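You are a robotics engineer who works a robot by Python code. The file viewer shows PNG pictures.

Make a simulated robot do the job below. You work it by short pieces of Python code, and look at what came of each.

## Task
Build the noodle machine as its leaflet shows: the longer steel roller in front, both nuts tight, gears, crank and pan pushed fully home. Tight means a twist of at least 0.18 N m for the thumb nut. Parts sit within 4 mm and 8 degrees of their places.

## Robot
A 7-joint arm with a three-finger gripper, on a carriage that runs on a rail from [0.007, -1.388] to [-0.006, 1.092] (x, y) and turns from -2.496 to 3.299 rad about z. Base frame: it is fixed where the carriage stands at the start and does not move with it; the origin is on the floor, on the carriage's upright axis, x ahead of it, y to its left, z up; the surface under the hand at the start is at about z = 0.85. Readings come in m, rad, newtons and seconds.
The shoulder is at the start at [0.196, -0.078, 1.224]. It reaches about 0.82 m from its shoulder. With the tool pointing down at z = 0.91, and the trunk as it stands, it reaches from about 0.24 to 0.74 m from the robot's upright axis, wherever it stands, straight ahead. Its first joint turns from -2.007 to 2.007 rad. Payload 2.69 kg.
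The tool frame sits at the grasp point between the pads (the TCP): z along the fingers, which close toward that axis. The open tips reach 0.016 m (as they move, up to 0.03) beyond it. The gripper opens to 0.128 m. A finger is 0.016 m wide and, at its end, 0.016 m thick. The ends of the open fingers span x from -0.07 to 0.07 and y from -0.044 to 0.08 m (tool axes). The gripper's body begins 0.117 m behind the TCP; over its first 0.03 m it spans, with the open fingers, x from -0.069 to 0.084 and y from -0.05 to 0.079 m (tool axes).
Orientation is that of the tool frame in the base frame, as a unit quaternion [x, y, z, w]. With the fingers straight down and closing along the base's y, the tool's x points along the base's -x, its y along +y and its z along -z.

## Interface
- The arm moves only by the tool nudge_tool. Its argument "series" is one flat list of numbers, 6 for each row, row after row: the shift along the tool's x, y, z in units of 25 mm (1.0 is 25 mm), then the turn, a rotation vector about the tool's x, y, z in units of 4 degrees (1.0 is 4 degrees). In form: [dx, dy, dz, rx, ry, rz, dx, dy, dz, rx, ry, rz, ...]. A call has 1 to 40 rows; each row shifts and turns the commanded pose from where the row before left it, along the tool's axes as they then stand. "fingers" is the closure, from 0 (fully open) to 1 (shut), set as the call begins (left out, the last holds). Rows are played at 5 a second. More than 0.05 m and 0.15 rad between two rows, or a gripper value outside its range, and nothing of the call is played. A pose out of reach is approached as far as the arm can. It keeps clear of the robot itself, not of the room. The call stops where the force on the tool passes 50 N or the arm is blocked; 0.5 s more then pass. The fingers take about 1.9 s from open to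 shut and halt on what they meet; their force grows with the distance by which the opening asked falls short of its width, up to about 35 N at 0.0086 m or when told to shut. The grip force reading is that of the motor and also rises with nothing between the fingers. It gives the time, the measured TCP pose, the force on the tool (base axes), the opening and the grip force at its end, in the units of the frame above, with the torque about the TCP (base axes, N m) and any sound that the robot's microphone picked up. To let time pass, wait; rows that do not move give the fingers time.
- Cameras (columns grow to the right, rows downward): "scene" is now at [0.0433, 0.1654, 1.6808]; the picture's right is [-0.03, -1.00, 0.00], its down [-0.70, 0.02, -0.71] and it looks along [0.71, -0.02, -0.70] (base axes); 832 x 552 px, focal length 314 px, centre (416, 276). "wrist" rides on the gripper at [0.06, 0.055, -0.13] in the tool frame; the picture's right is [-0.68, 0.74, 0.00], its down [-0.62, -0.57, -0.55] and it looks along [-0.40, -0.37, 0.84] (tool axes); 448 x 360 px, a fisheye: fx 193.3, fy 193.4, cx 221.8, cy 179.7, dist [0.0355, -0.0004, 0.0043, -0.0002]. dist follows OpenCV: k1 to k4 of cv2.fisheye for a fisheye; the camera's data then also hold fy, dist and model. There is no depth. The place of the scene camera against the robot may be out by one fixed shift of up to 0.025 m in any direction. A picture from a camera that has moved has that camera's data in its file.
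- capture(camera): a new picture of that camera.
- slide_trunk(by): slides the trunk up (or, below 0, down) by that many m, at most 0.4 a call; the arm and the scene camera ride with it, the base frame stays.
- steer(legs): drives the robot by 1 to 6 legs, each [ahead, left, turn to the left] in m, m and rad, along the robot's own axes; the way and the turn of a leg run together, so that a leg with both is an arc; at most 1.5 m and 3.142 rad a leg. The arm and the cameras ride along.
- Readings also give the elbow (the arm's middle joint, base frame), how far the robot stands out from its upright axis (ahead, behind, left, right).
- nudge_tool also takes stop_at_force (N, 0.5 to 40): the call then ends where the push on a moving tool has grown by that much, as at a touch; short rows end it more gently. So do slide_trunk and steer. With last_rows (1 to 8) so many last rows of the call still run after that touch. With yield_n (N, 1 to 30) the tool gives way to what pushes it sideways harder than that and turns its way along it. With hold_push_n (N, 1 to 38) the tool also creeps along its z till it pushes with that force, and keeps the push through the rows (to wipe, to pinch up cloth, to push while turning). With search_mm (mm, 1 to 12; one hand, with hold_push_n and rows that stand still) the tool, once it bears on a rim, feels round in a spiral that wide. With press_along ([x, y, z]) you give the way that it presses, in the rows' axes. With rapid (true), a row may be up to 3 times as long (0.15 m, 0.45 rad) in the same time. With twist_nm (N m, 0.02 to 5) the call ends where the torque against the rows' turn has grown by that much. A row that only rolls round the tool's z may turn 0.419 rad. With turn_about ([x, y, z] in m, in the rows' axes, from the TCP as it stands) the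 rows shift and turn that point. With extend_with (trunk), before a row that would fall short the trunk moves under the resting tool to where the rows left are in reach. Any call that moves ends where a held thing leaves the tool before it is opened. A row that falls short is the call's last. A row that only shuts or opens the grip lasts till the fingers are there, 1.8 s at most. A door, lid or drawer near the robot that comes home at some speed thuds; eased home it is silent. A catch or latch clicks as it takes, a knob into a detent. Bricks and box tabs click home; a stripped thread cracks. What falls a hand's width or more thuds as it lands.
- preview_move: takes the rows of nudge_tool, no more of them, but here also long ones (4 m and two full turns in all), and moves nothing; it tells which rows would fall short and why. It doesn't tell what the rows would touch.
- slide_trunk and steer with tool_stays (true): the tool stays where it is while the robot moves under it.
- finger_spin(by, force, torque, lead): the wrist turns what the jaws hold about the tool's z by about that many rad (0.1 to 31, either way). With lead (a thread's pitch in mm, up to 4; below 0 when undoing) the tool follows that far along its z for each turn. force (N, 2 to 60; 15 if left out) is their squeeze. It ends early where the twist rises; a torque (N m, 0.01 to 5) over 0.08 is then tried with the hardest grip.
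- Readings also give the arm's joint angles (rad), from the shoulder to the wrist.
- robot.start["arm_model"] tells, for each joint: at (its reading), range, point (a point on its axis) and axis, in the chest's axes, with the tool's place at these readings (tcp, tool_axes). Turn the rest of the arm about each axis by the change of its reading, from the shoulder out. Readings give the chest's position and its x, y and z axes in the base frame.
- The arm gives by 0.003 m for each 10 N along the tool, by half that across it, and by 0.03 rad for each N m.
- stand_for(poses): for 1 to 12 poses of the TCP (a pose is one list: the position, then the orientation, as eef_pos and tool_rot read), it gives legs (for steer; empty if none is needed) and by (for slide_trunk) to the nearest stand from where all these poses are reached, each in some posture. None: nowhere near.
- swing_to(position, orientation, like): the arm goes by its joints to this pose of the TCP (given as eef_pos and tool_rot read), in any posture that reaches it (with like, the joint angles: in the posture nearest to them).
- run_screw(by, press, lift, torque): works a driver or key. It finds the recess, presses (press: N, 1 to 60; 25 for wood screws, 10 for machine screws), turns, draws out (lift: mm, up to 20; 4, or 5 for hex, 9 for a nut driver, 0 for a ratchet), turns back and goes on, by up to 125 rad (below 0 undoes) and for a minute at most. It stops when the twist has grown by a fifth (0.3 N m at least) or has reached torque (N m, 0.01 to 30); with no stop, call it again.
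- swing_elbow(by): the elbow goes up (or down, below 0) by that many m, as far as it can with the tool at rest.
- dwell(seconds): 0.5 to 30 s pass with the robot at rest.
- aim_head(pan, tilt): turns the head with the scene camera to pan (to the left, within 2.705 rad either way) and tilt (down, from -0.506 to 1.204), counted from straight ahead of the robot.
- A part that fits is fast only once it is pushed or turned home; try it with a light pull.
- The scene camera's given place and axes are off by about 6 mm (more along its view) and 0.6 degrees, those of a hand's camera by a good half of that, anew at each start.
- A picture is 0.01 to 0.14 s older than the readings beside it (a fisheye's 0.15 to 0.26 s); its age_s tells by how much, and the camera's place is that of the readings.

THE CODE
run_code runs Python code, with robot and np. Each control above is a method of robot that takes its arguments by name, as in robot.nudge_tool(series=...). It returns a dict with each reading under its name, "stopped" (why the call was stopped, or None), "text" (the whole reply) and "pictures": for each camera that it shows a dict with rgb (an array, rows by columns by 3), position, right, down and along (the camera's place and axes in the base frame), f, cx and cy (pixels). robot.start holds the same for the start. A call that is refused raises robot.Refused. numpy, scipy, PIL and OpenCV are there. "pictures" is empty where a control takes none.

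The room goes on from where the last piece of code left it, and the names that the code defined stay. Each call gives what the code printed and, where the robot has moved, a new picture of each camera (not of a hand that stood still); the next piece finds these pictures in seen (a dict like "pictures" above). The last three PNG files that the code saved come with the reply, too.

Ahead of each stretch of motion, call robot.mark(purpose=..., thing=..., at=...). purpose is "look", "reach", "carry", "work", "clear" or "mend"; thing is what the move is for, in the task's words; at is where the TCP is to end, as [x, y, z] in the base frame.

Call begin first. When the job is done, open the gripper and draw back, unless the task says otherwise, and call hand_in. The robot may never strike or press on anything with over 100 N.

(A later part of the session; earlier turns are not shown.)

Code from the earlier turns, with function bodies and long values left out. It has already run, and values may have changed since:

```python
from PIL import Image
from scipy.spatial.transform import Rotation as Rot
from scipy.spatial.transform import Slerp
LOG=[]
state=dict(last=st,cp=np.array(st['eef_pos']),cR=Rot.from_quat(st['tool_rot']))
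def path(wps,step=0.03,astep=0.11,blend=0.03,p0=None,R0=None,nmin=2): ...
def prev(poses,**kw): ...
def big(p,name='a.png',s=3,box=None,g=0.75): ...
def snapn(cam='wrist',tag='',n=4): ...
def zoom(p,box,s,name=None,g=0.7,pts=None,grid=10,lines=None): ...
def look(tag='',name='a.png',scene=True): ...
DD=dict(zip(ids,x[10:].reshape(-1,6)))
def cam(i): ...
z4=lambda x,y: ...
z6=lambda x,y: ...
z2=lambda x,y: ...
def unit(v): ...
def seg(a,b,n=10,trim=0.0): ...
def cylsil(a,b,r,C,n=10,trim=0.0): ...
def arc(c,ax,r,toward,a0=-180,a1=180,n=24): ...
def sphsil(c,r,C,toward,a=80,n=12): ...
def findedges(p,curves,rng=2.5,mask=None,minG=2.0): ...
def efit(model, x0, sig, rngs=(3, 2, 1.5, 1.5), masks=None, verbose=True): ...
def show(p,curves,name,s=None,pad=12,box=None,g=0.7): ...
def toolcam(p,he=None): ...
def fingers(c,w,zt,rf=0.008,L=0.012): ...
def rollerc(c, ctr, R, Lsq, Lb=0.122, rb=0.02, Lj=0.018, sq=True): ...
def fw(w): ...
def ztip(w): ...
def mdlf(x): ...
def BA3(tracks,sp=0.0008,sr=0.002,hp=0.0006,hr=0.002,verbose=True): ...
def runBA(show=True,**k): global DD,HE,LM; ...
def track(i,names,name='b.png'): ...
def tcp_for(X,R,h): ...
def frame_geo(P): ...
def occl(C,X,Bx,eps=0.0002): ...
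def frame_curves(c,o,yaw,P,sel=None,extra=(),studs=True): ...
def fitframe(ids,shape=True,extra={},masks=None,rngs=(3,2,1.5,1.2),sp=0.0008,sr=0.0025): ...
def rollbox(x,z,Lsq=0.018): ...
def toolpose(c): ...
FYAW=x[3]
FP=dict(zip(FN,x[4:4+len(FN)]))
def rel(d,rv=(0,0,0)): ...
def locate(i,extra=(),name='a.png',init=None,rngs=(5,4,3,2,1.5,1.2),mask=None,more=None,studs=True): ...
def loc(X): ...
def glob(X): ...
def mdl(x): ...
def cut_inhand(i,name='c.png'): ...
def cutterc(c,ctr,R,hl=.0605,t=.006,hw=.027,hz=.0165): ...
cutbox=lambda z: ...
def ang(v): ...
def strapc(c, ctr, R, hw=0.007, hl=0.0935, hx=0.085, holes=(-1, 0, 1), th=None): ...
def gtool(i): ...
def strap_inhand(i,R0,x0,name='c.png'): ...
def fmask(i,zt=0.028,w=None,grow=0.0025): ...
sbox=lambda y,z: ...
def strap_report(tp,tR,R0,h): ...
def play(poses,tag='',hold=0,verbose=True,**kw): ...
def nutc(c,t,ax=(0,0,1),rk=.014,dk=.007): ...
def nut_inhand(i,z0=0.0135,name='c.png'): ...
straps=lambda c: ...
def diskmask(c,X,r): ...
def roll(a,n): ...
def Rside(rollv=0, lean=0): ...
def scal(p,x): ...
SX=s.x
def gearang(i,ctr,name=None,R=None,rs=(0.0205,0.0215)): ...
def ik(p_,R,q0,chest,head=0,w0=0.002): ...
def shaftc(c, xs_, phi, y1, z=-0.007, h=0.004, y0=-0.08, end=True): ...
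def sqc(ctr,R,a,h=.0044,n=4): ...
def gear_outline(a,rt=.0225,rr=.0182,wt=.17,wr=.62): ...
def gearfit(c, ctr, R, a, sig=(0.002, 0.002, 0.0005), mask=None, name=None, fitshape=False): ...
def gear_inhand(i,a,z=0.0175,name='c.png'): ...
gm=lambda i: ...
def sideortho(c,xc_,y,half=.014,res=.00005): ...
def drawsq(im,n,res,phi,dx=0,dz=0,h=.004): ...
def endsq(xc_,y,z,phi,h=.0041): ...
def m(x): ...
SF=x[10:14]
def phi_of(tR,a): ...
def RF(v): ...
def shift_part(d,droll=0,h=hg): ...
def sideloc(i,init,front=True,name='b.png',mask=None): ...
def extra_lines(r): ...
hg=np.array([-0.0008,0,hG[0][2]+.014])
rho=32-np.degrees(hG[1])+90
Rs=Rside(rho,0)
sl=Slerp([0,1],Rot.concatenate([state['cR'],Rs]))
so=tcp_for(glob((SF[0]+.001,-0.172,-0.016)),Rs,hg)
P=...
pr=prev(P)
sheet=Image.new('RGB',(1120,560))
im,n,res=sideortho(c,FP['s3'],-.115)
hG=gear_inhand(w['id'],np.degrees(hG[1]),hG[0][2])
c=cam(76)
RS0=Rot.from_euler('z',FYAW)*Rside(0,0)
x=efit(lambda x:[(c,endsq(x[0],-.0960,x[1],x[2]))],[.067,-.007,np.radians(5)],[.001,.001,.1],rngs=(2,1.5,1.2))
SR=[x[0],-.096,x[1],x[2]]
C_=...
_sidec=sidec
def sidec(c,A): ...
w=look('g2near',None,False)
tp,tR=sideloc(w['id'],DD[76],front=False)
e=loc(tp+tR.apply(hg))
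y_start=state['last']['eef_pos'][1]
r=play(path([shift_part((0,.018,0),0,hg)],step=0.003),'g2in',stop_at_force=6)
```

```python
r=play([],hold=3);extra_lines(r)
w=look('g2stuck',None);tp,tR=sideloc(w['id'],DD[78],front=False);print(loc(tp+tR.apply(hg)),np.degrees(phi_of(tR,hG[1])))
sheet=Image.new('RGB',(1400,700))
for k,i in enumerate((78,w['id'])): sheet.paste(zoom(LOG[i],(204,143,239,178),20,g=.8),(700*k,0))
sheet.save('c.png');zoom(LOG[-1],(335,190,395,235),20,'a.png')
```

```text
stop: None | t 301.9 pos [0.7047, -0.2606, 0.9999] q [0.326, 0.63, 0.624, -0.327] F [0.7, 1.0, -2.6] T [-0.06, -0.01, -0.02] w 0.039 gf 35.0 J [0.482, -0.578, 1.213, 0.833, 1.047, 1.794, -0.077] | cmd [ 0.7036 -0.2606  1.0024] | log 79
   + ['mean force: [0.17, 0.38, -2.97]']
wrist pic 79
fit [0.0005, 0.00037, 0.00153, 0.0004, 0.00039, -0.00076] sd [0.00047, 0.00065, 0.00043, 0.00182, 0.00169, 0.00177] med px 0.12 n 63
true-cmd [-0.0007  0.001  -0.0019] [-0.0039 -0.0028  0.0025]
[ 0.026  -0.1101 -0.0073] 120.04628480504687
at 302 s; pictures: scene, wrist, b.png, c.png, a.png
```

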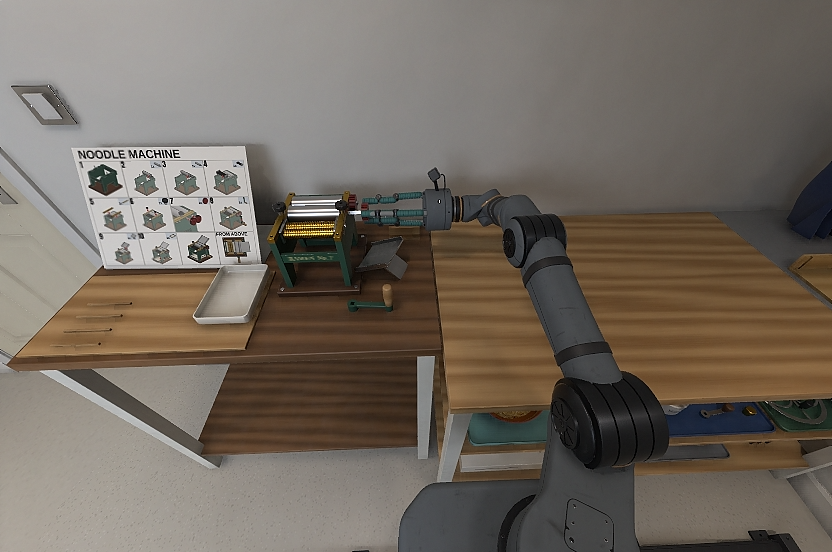

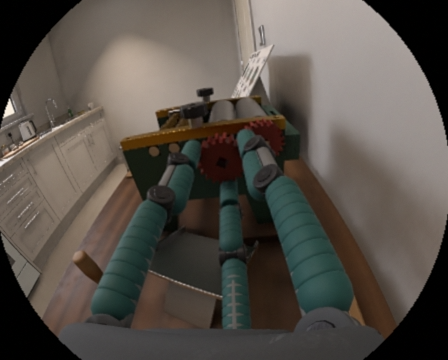

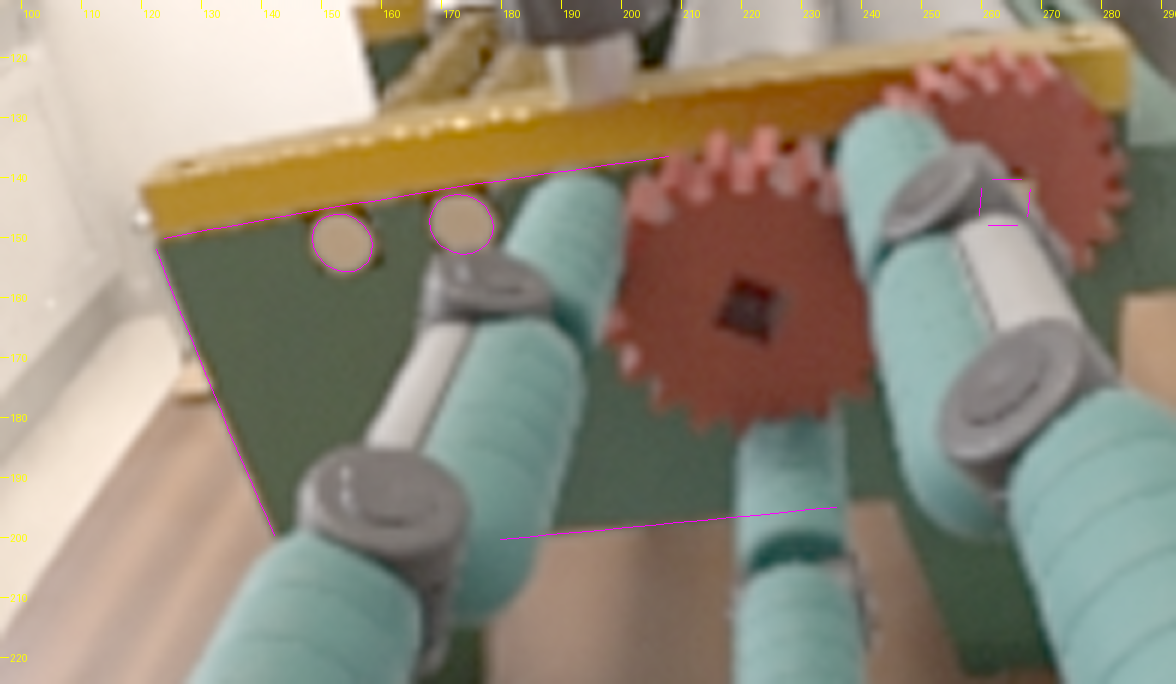

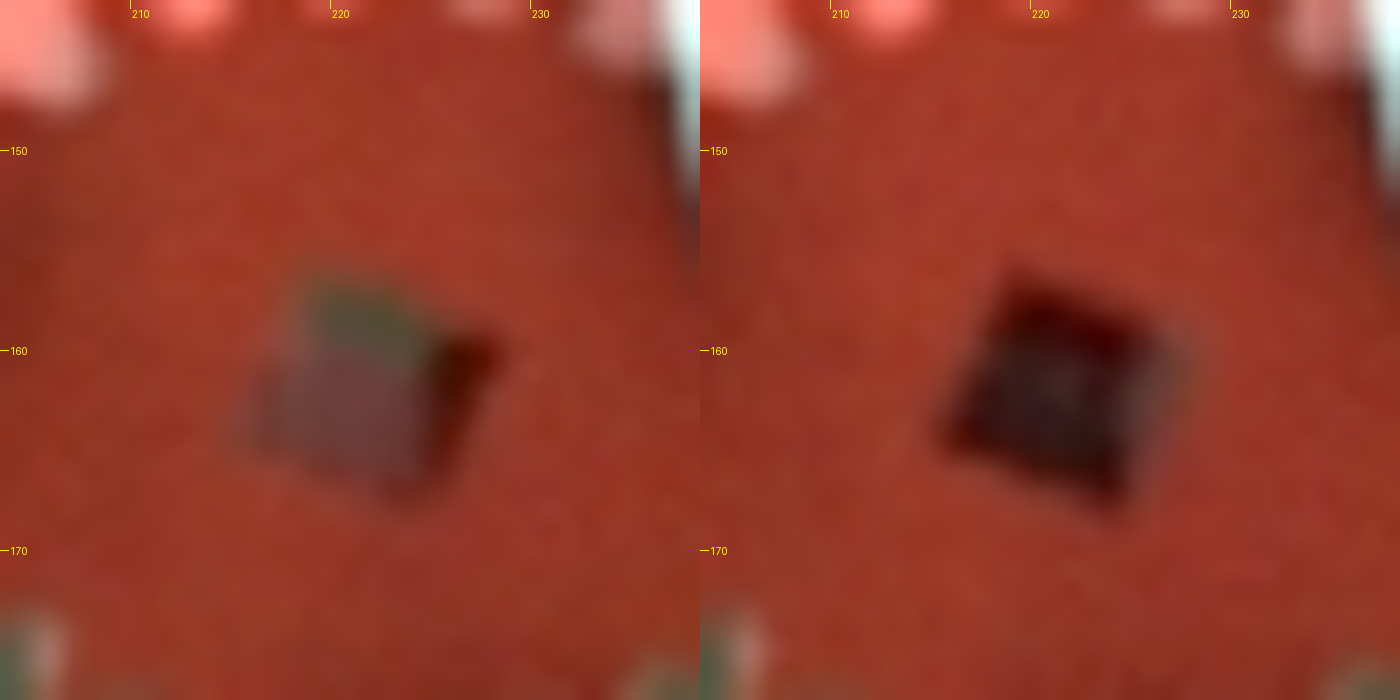

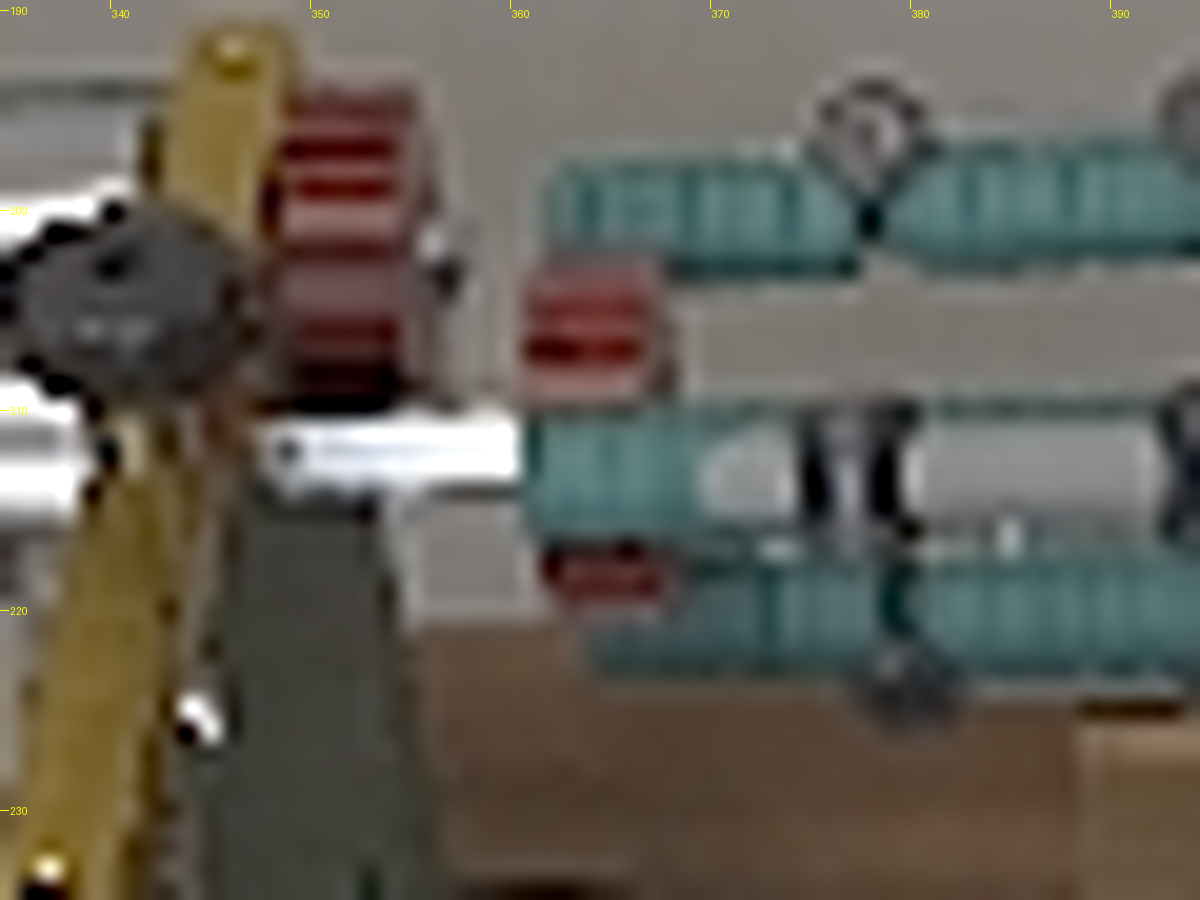

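```python
r=play([shift_part((0,d,-.0008),0,hg) for d in(.001,.0035,.006,.008)],'g2in',stop_at_force=10);print('advanced',r['eef_pos'][1]-y_start)
assert r['eef_pos'][1]-y_start>0.0155
r=play([shift_part((0,.001*k,0),-27.3*k/4,hg) for k in range(1,5)],'g2roll')
r=play(path([shift_part((0,.023,0),0,hg)],step=0.004),'g2in2',stop_at_force=10);print('advanced',r['eef_pos'][1]-y_start);extra_lines(r)
r=play([],hold=2);w=look('g2in',None);tp,tR=sideloc(w['id'],DD[79],front=False);print(loc(tp+tR.apply(hg)),np.degrees(phi_of(tR,hG[1])));zoom(LOG[-1],(335,190,395,235),20,'a.png')
```

```text
stop: None | t 303.1 pos [0.7043, -0.252, 1.0007] q [0.326, 0.629, 0.624, -0.328] F [0.3, 0.1, -2.9] T [-0.07, 0.02, 0.02] w 0.039 gf 34.5 J [0.468, -0.576, 1.215, 0.833, 1.059, 1.782, -0.072] | cmd [ 0.7036 -0.2526  1.0016] | log 81
advanced 0.019799999999999984
stop: None | t 304.4 pos [0.7054, -0.2496, 1.0] q [0.169, 0.687, 0.686, -0.168] F [2.1, -0.7, -3.7] T [-0.06, 0.06, -0.06] w 0.039 gf 34.9 J [0.538, -0.674, 1.25, 0.756, 1.089, 1.742, -0.492] | cmd [ 0.7033 -0.2486  1.0013] | log 81
stop: None | t 306.3 pos [0.7041, -0.2278, 0.9998] q [0.169, 0.686, 0.687, -0.169] F [1.8, -1.6, -0.9] T [0.0, 0.0, 0.0] w 0.039 gf 35.1 J [0.503, -0.67, 1.25, 0.759, 1.124, 1.702, -0.48] | cmd [ 0.7032 -0.2256  1.0013] | log 81
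advanced 0.043999999999999984
   + []
stop: None | t 306.8 pos [0.7041, -0.2278, 0.9997] q [0.169, 0.686, 0.687, -0.169] F [1.7, -2.0, 0.3] T [-0.03, 0.05, -0.02] w 0.039 gf 34.6 J [0.501, -0.67, 1.25, 0.759, 1.122, 1.703, -0.478] | cmd [ 0.7032 -0.2256  1.0013] | log 81
wrist pic 81
fit [-0.00047, 0.00136, -0.00257, -0.00079, -0.00263, 9e-05] sd [0.00031, 0.00043, 0.00032, 0.00181, 0.00156, 0.00166] med px 0.11 n 84
true-cmd [-0.001   0.0003 -0.0017] [-0.0001 -0.0048 -0.0036]
[ 0.0259 -0.0758 -0.0077] 92.63158992536177
at 307 s; pictures: scene, wrist, b.png, a.png
```

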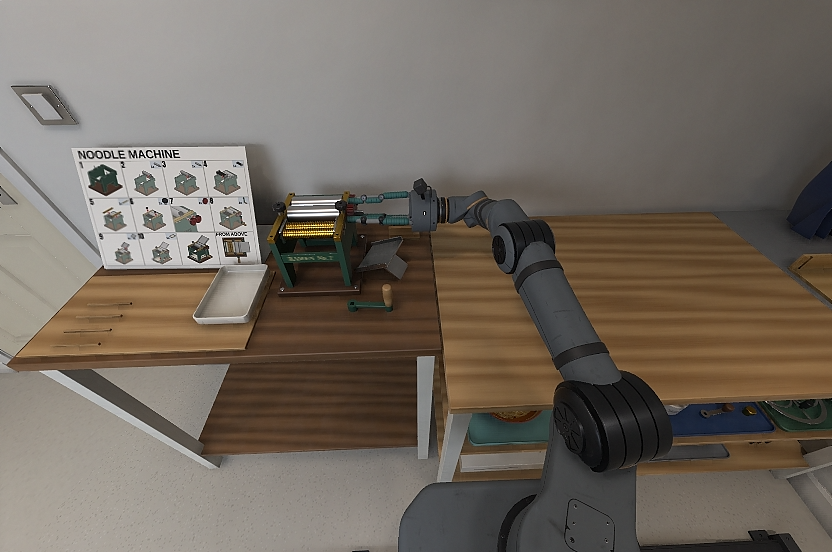

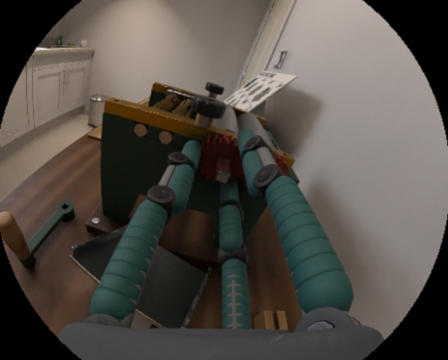

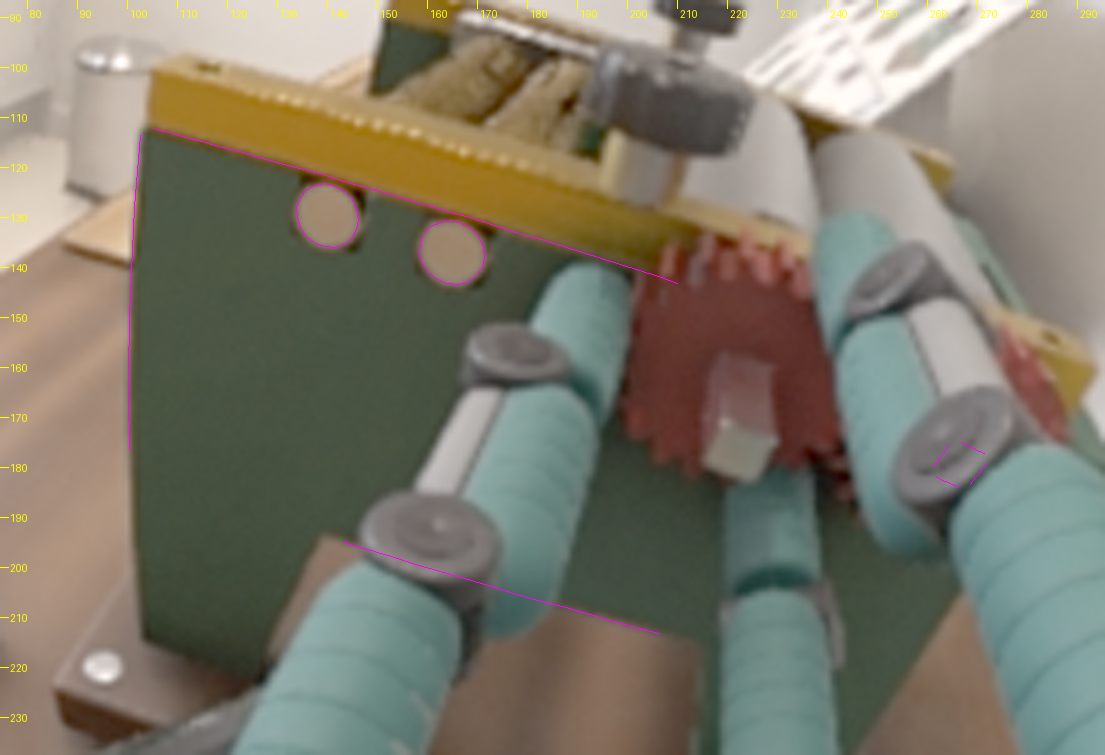

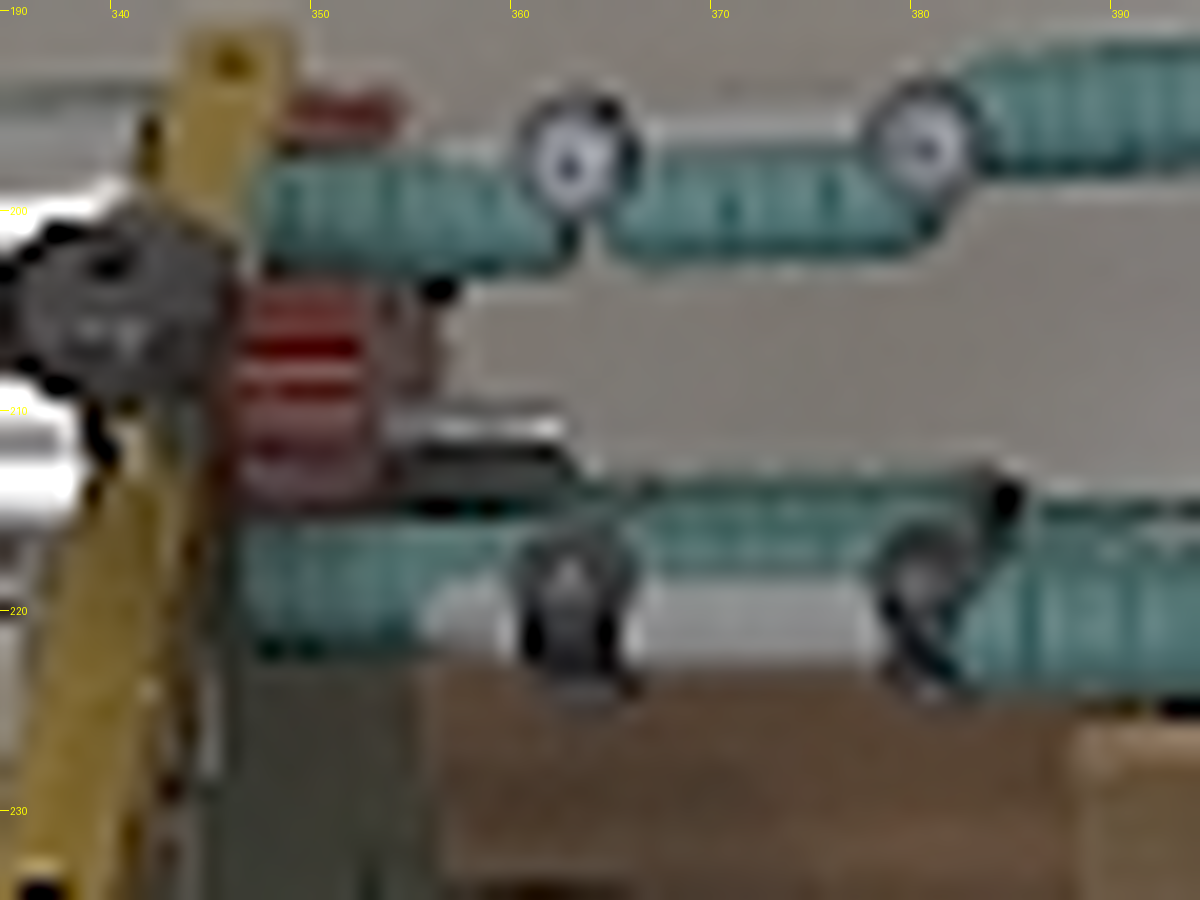

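```python
home=shift_part((0,0,0),0,hg)
r=play([shift_part((0,d,0),0,hg) for d in(.003,.006,.008)],'g2push',stop_at_force=18);extra_lines(r)
r=play(path([home],step=.008),hold=1)
robot.mark(purpose='clear',thing='second gear',at=(state['cp']-[0,.06,0]).tolist())
r=play([],hold=1,fingers=fw(0.054))
zoom(LOG[61],(0,80,130,290),7,'a.png',g=.55);zoom(LOG[63],(15,70,165,220),8,'b.png',g=.55);zoom(LOG[65],(0,110,150,275),8,'c.png',g=.55)
```

```text
stop: None | t 307.8 pos [0.7046, -0.2278, 0.9998] q [0.17, 0.687, 0.686, -0.17] F [-1.2, -10.6, -2.2] T [0.02, -0.01, 0.02] w 0.039 gf 35.1 J [0.496, -0.665, 1.251, 0.757, 1.124, 1.7, -0.476] | cmd [ 0.7031 -0.2176  1.0013] | log 83
   + []
stop: None | t 308.7 pos [0.7041, -0.2277, 0.9997] q [0.17, 0.686, 0.687, -0.17] F [1.1, -2.9, -1.3] T [-0.06, 0.04, 0.01] w 0.039 gf 35.0 J [0.499, -0.667, 1.25, 0.759, 1.122, 1.705, -0.48] | cmd [ 0.7032 -0.2256  1.0013] | log 83
stop: None | t 309.7 pos [0.7026, -0.2273, 0.9999] q [0.17, 0.686, 0.687, -0.17] F [0.4, -0.3, 0.1] T [-0.02, -0.02, -0.02] w 0.0545 gf 0.0 J [0.503, -0.672, 1.248, 0.763, 1.124, 1.703, -0.482] | cmd [ 0.7032 -0.2256  1.0013] | log 83
at 310 s; pictures: scene, wrist, a.png, b.png, c.png
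```

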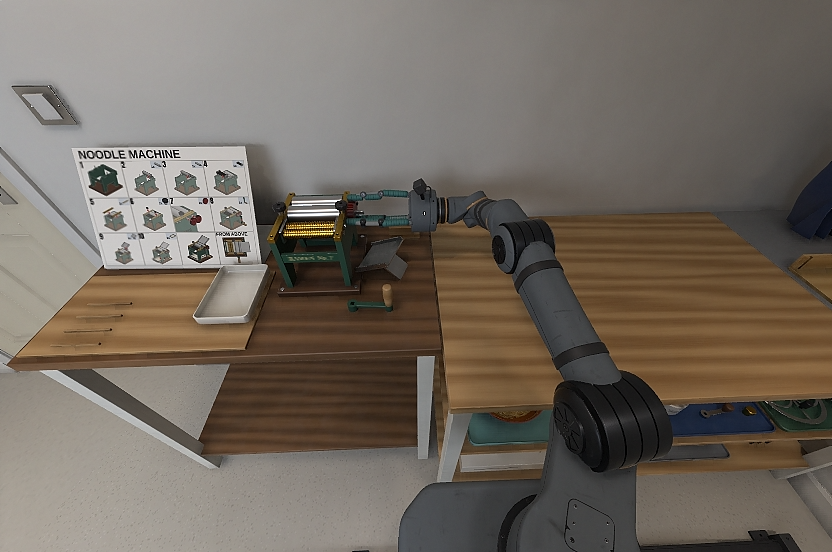

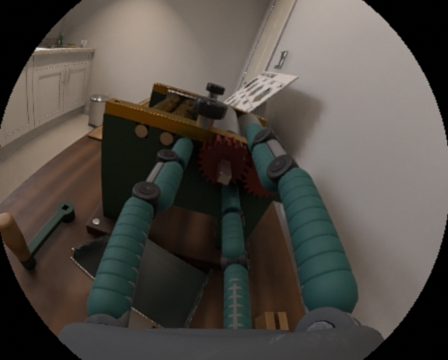

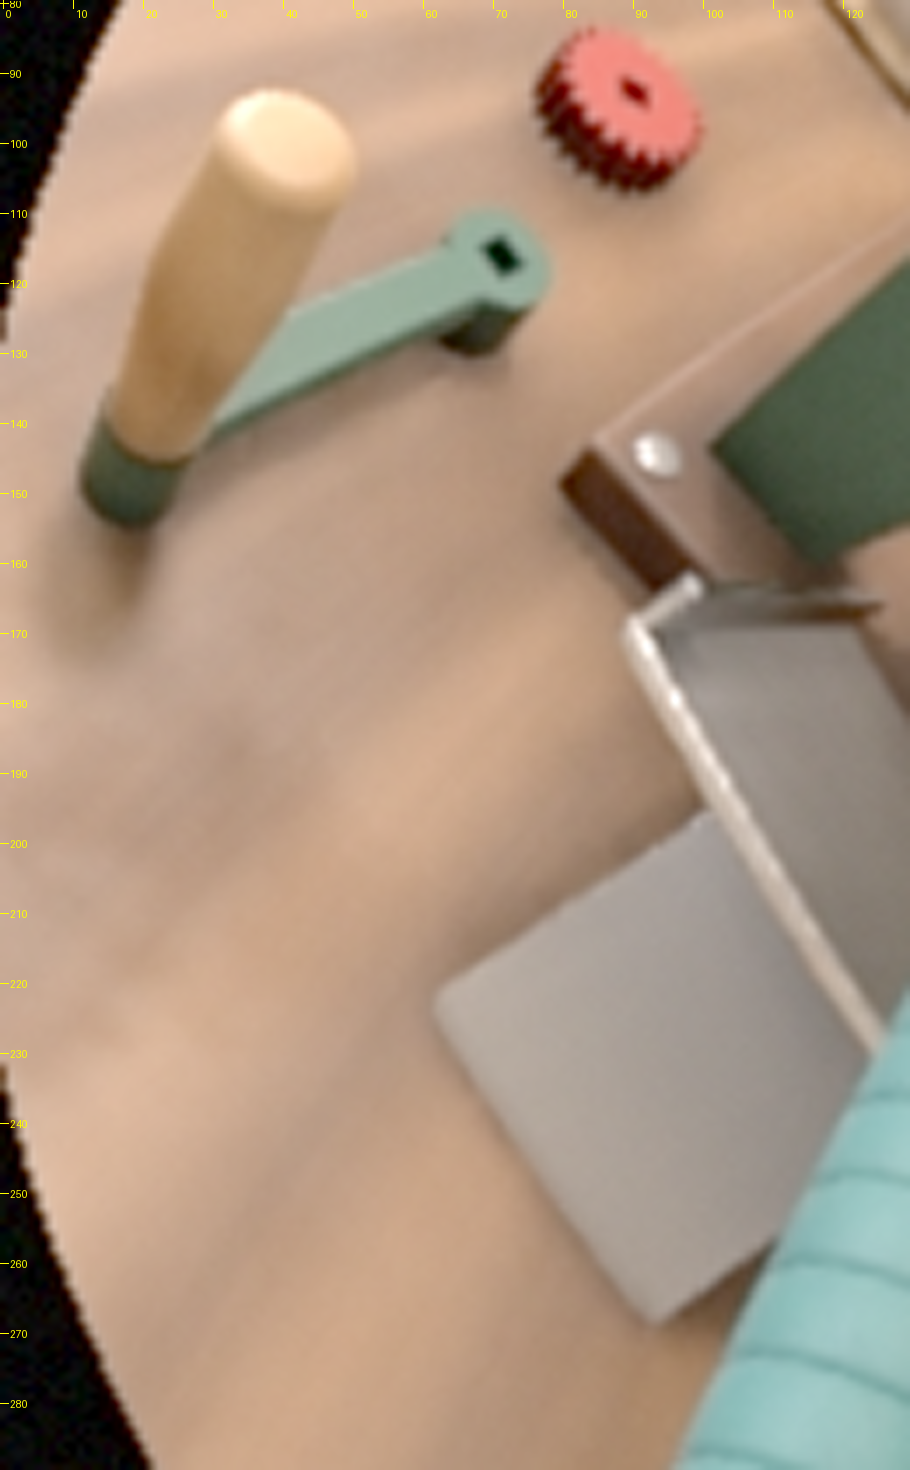

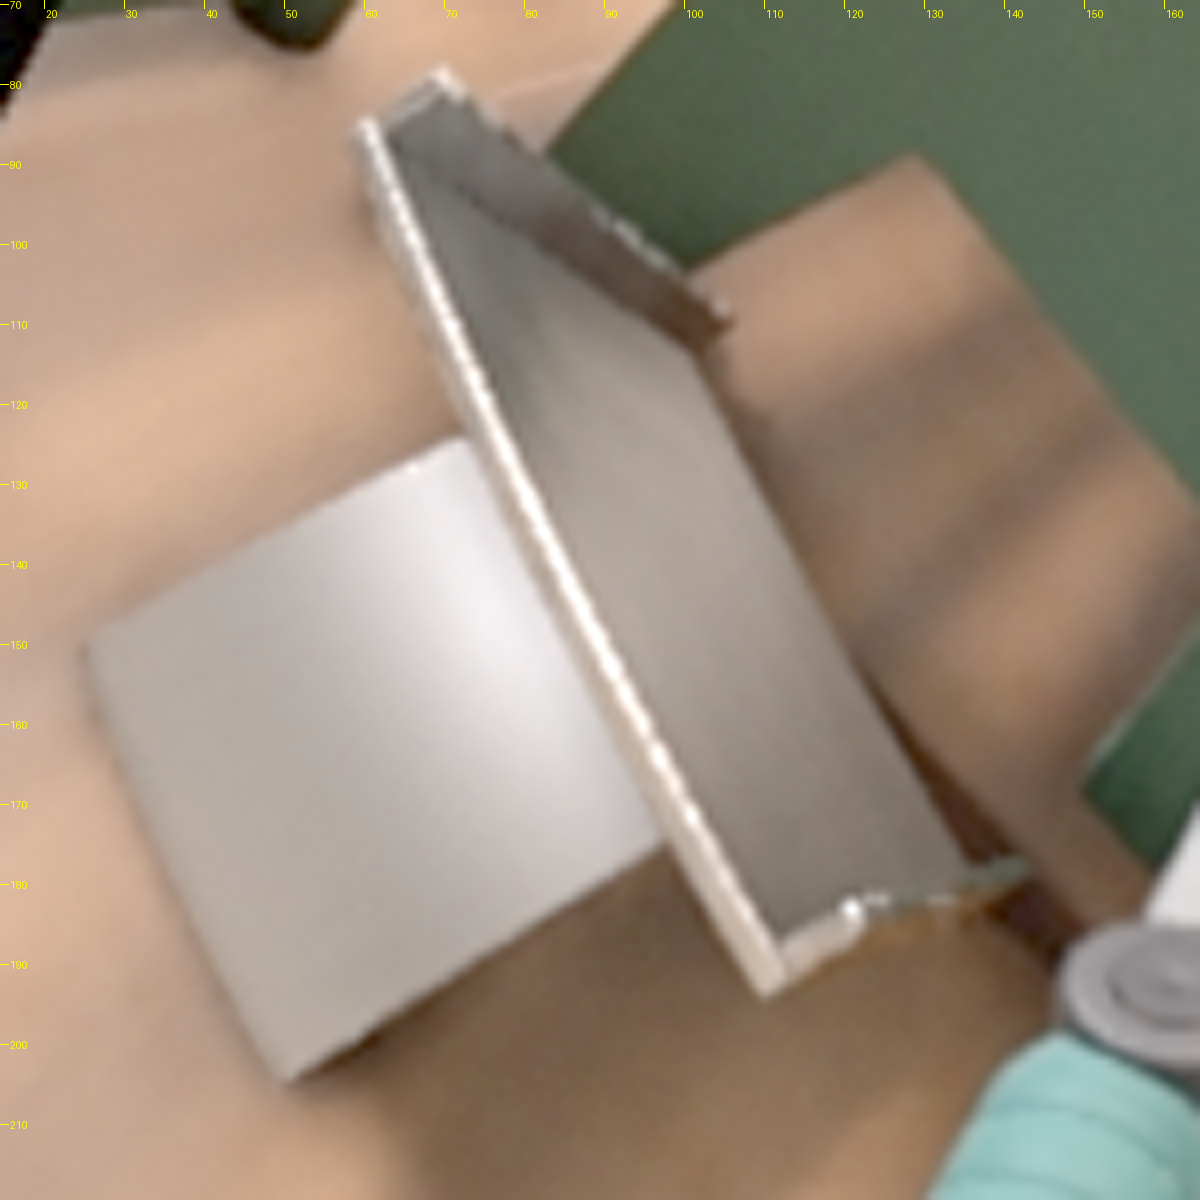

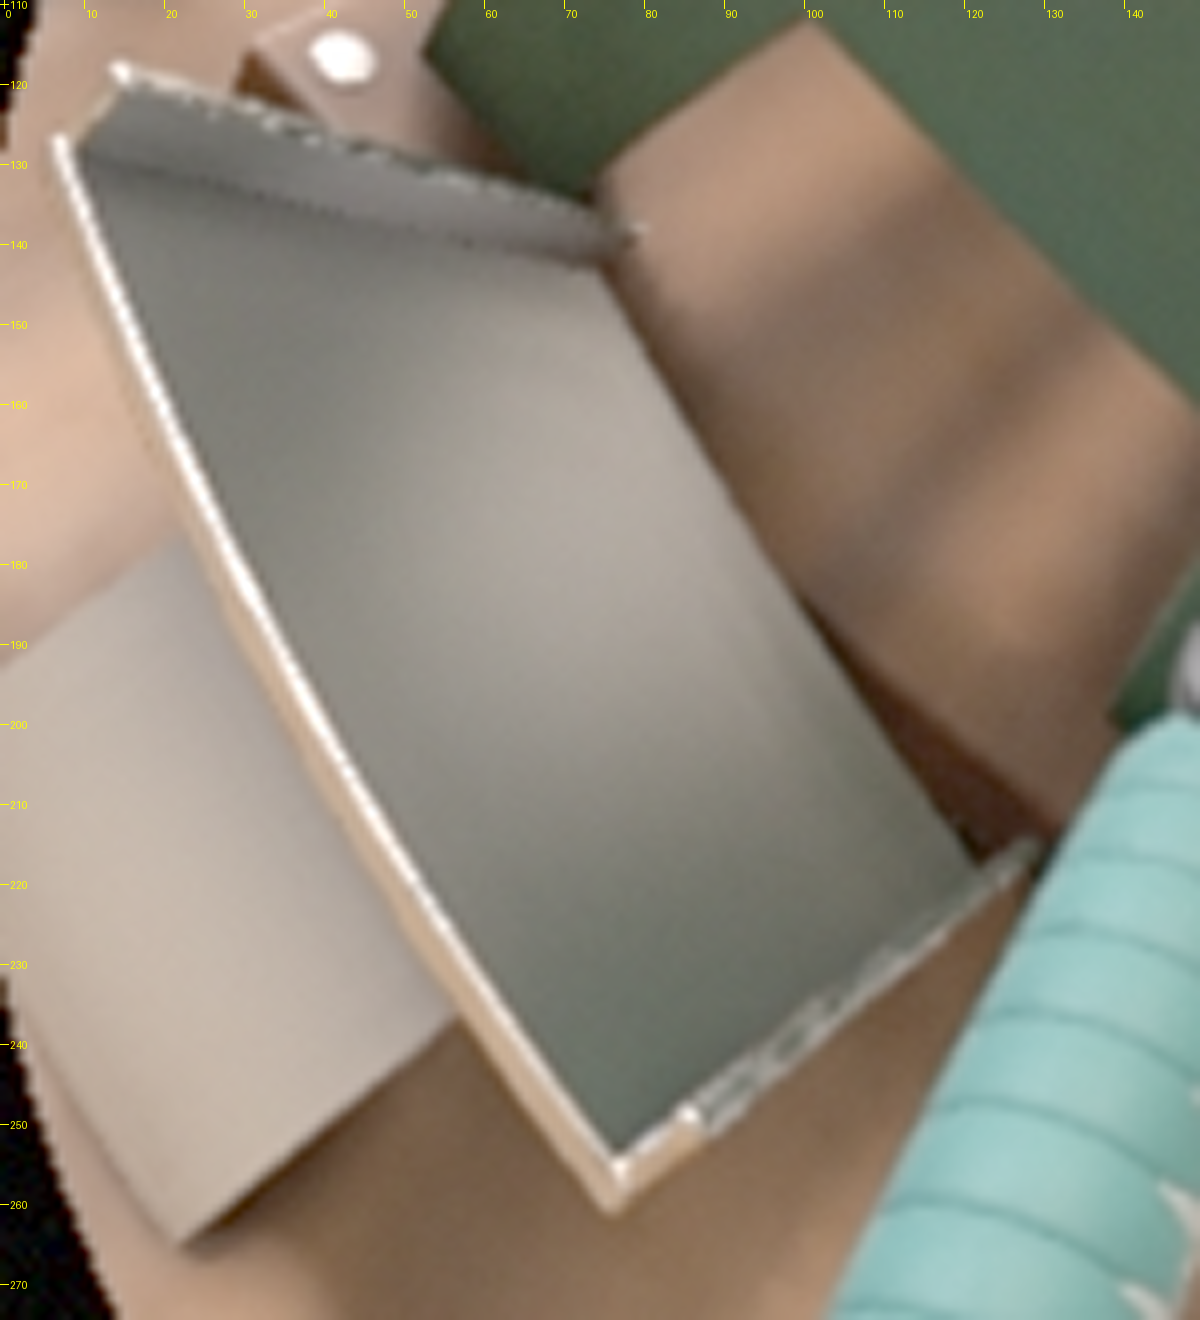

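```python
for p in LOG: print(p['id'],p['cam'],p['tag'],np.round(p['position'],3),'DD' if p['id'] in DD else '')
s=snapn('scene','now',n=4);big(s,'a.png');print(s['id'],SX)
zoom(s,(400,150,832,450),3,'b.png',grid=20)
```

```text
0 scene start [0.043 0.165 1.681] 
1 wrist start [ 0.451 -0.144  1.356] DD
2 wrist way1* [ 0.551 -0.239  1.238] DD
3 scene way1* [0.043 0.165 1.681] 
4 wrist way2* [ 0.591 -0.122  1.214] DD
5 scene way2* [0.044 0.166 1.681] 
6 wrist way3* [0.581 0.131 1.189] DD
7 scene way3* [0.043 0.166 1.681] 
8 wrist way4* [0.466 0.303 1.119] DD
9 scene way4* [0.043 0.165 1.681] 
10 wrist r1a* [0.49  0.307 1.068] DD
11 scene r1a* [0.043 0.165 1.681] 
12 wrist r1grip* [0.49  0.308 1.029] 
13 wrist r1over* [ 0.62  -0.182  1.126] DD
14 scene r1over* [0.044 0.165 1.681] 
15 wrist r1in* [ 0.616 -0.182  1.092] DD
16 wrist r2a* [0.412 0.306 1.069] 
17 scene r2a* [0.043 0.166 1.681] 
18 wrist r2grip* [0.413 0.304 1.028] 
19 wrist r2over* [ 0.551 -0.184  1.08 ] DD
20 scene r2over* [0.044 0.165 1.682] 
21 wrist r2in* [ 0.551 -0.185  1.044] DD
22 wrist cuta* [0.558 0.29  1.067] 
23 scene cuta* [0.043 0.166 1.682] 
24 wrist cutgrip* [0.559 0.291 1.026] 
25 wrist cutover* [ 0.592 -0.178  1.18 ] DD
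26 scene cutover* [0.044 0.165 1.682] 
27 wrist cutin* [ 0.593 -0.18   1.151] DD
28 wrist cutrel* [ 0.592 -0.18   1.153] DD
29 wrist sBa* [0.467 0.214 1.051] 
30 scene sBa* [0.043 0.166 1.682] 
31 wrist sBa2* [0.467 0.213 1.052] 
32 scene sBa2* [0.043 0.165 1.682] 
33 wrist sBb* [0.455 0.258 1.039] 
34 wrist sBgrip* [0.457 0.259 1.017] 
35 wrist sBover* [ 0.598 -0.07   1.197] DD
36 scene sBover* [0.044 0.165 1.682] 
37 wrist sBin* [ 0.598 -0.07   1.166] DD
38 wrist sAa* [0.505 0.097 1.04 ] 
39 scene sAa* [0.043 0.165 1.682] 
40 wrist sAover* [ 0.658 -0.273  1.198] DD
41 scene sAover* [0.044 0.165 1.682] 
42 wrist sAin* [ 0.658 -0.273  1.177] DD
43 wrist sAin2* [ 0.658 -0.272  1.166] DD
44 wrist n1a* [0.425 0.009 1.05 ] 
45 scene n1a* [0.043 0.165 1.678] 
46 wrist n1over* [ 0.673 -0.129  1.203] DD
47 scene n1over* [0.043 0.166 1.679] 
48 wrist n1on* [ 0.673 -0.13   1.191] DD
49 wrist n1t* [ 0.743 -0.098  1.19 ] DD
50 wrist n1done* [0.617 0.006 1.186] DD
51 wrist n2a* [ 0.385 -0.037  1.049] 
52 scene n2a* [0.044 0.166 1.678] 
53 wrist n2over* [ 0.639 -0.26   1.206] DD
54 scene n2over* [0.044 0.165 1.679] 
55 wrist n2done* [ 0.687 -0.105  1.185] DD
56 scene n2done* [0.043 0.165 1.679] 
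57 wrist g1a* [0.488 0.027 1.083] 
58 scene g1a* [ 0.046 -0.352  1.679] 
59 wrist g1grip* [0.491 0.024 1.02 ] 
60 wrist g1grip* [0.491 0.023 1.009] 
61 wrist g1side* [ 0.596 -0.424  1.06 ] 
62 scene g1side* [ 0.047 -0.351  1.449] 
63 wrist g1st* [ 0.67  -0.435  1.036] DD
64 scene g1st* [ 0.047 -0.351  1.449] 
65 wrist g1near* [ 0.676 -0.378  1.047] DD
66 scene g1near* [ 0.047 -0.351  1.449] 
67 wrist g1in* [ 0.677 -0.355  1.048] DD
68 wrist g1home* [ 0.666 -0.356  0.978] DD
69 scene g1home* [ 0.046 -0.354  1.446] 
70 wrist g1pull* [ 0.665 -0.363  0.977] DD
71 scene g1pull* [ 0.047 -0.351  1.446] 
72 wrist g1rel* [ 0.664 -0.354  0.976] 
73 wrist g2a* [ 0.428 -0.096  1.037] 
74 scene g2a* [ 0.047 -0.351  1.446] 
75 wrist g2grip* [ 0.43  -0.091  1.01 ] 
76 wrist g2st* [ 0.719 -0.45   1.069] DD
77 scene g2st* [ 0.047 -0.351  1.447] 
78 wrist g2near* [ 0.715 -0.399  1.081] DD
79 wrist g2stuck* [ 0.714 -0.389  1.08 ] DD
80 scene g2stuck* [ 0.047 -0.35   1.447] 
81 wrist g2in* [ 0.676 -0.356  1.077] DD
82 scene g2in* [ 0.047 -0.351  1.447] 
83 [ 0.0034  0.0062 -0.0201 -0.0042 -0.0058  0.0045]
at 310 s; pictures: b.png
```

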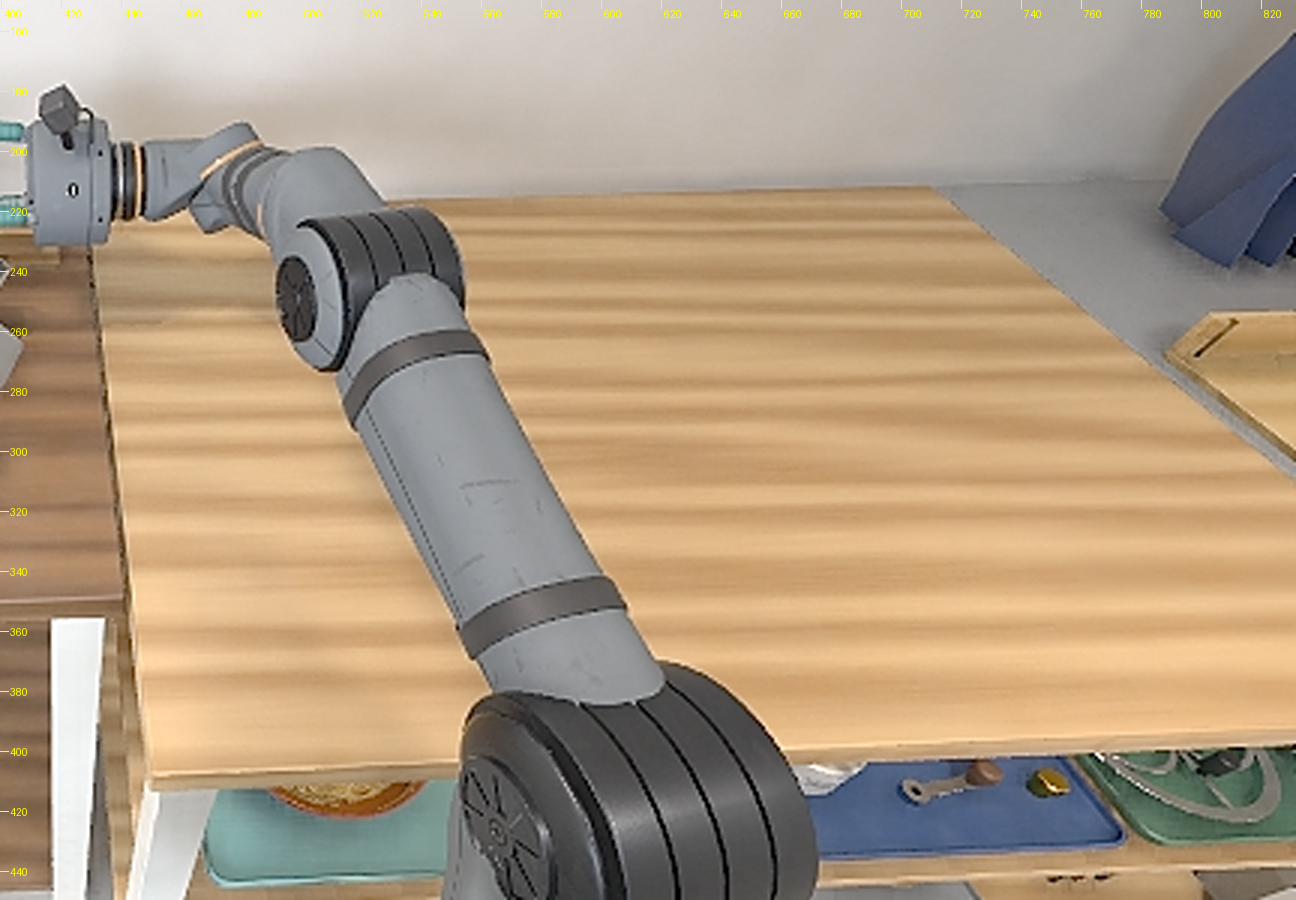

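```python
zoom(LOG[83],(140,130,460,330),4,'a.png',grid=20)
zoom(LOG[73],(0,0,448,360),3,'b.png',grid=20)
zoom(LOG[6],(0,0,448,360),3,'c.png',grid=20)
```

```text
at 310 s; pictures: a.png, b.png, c.png
```

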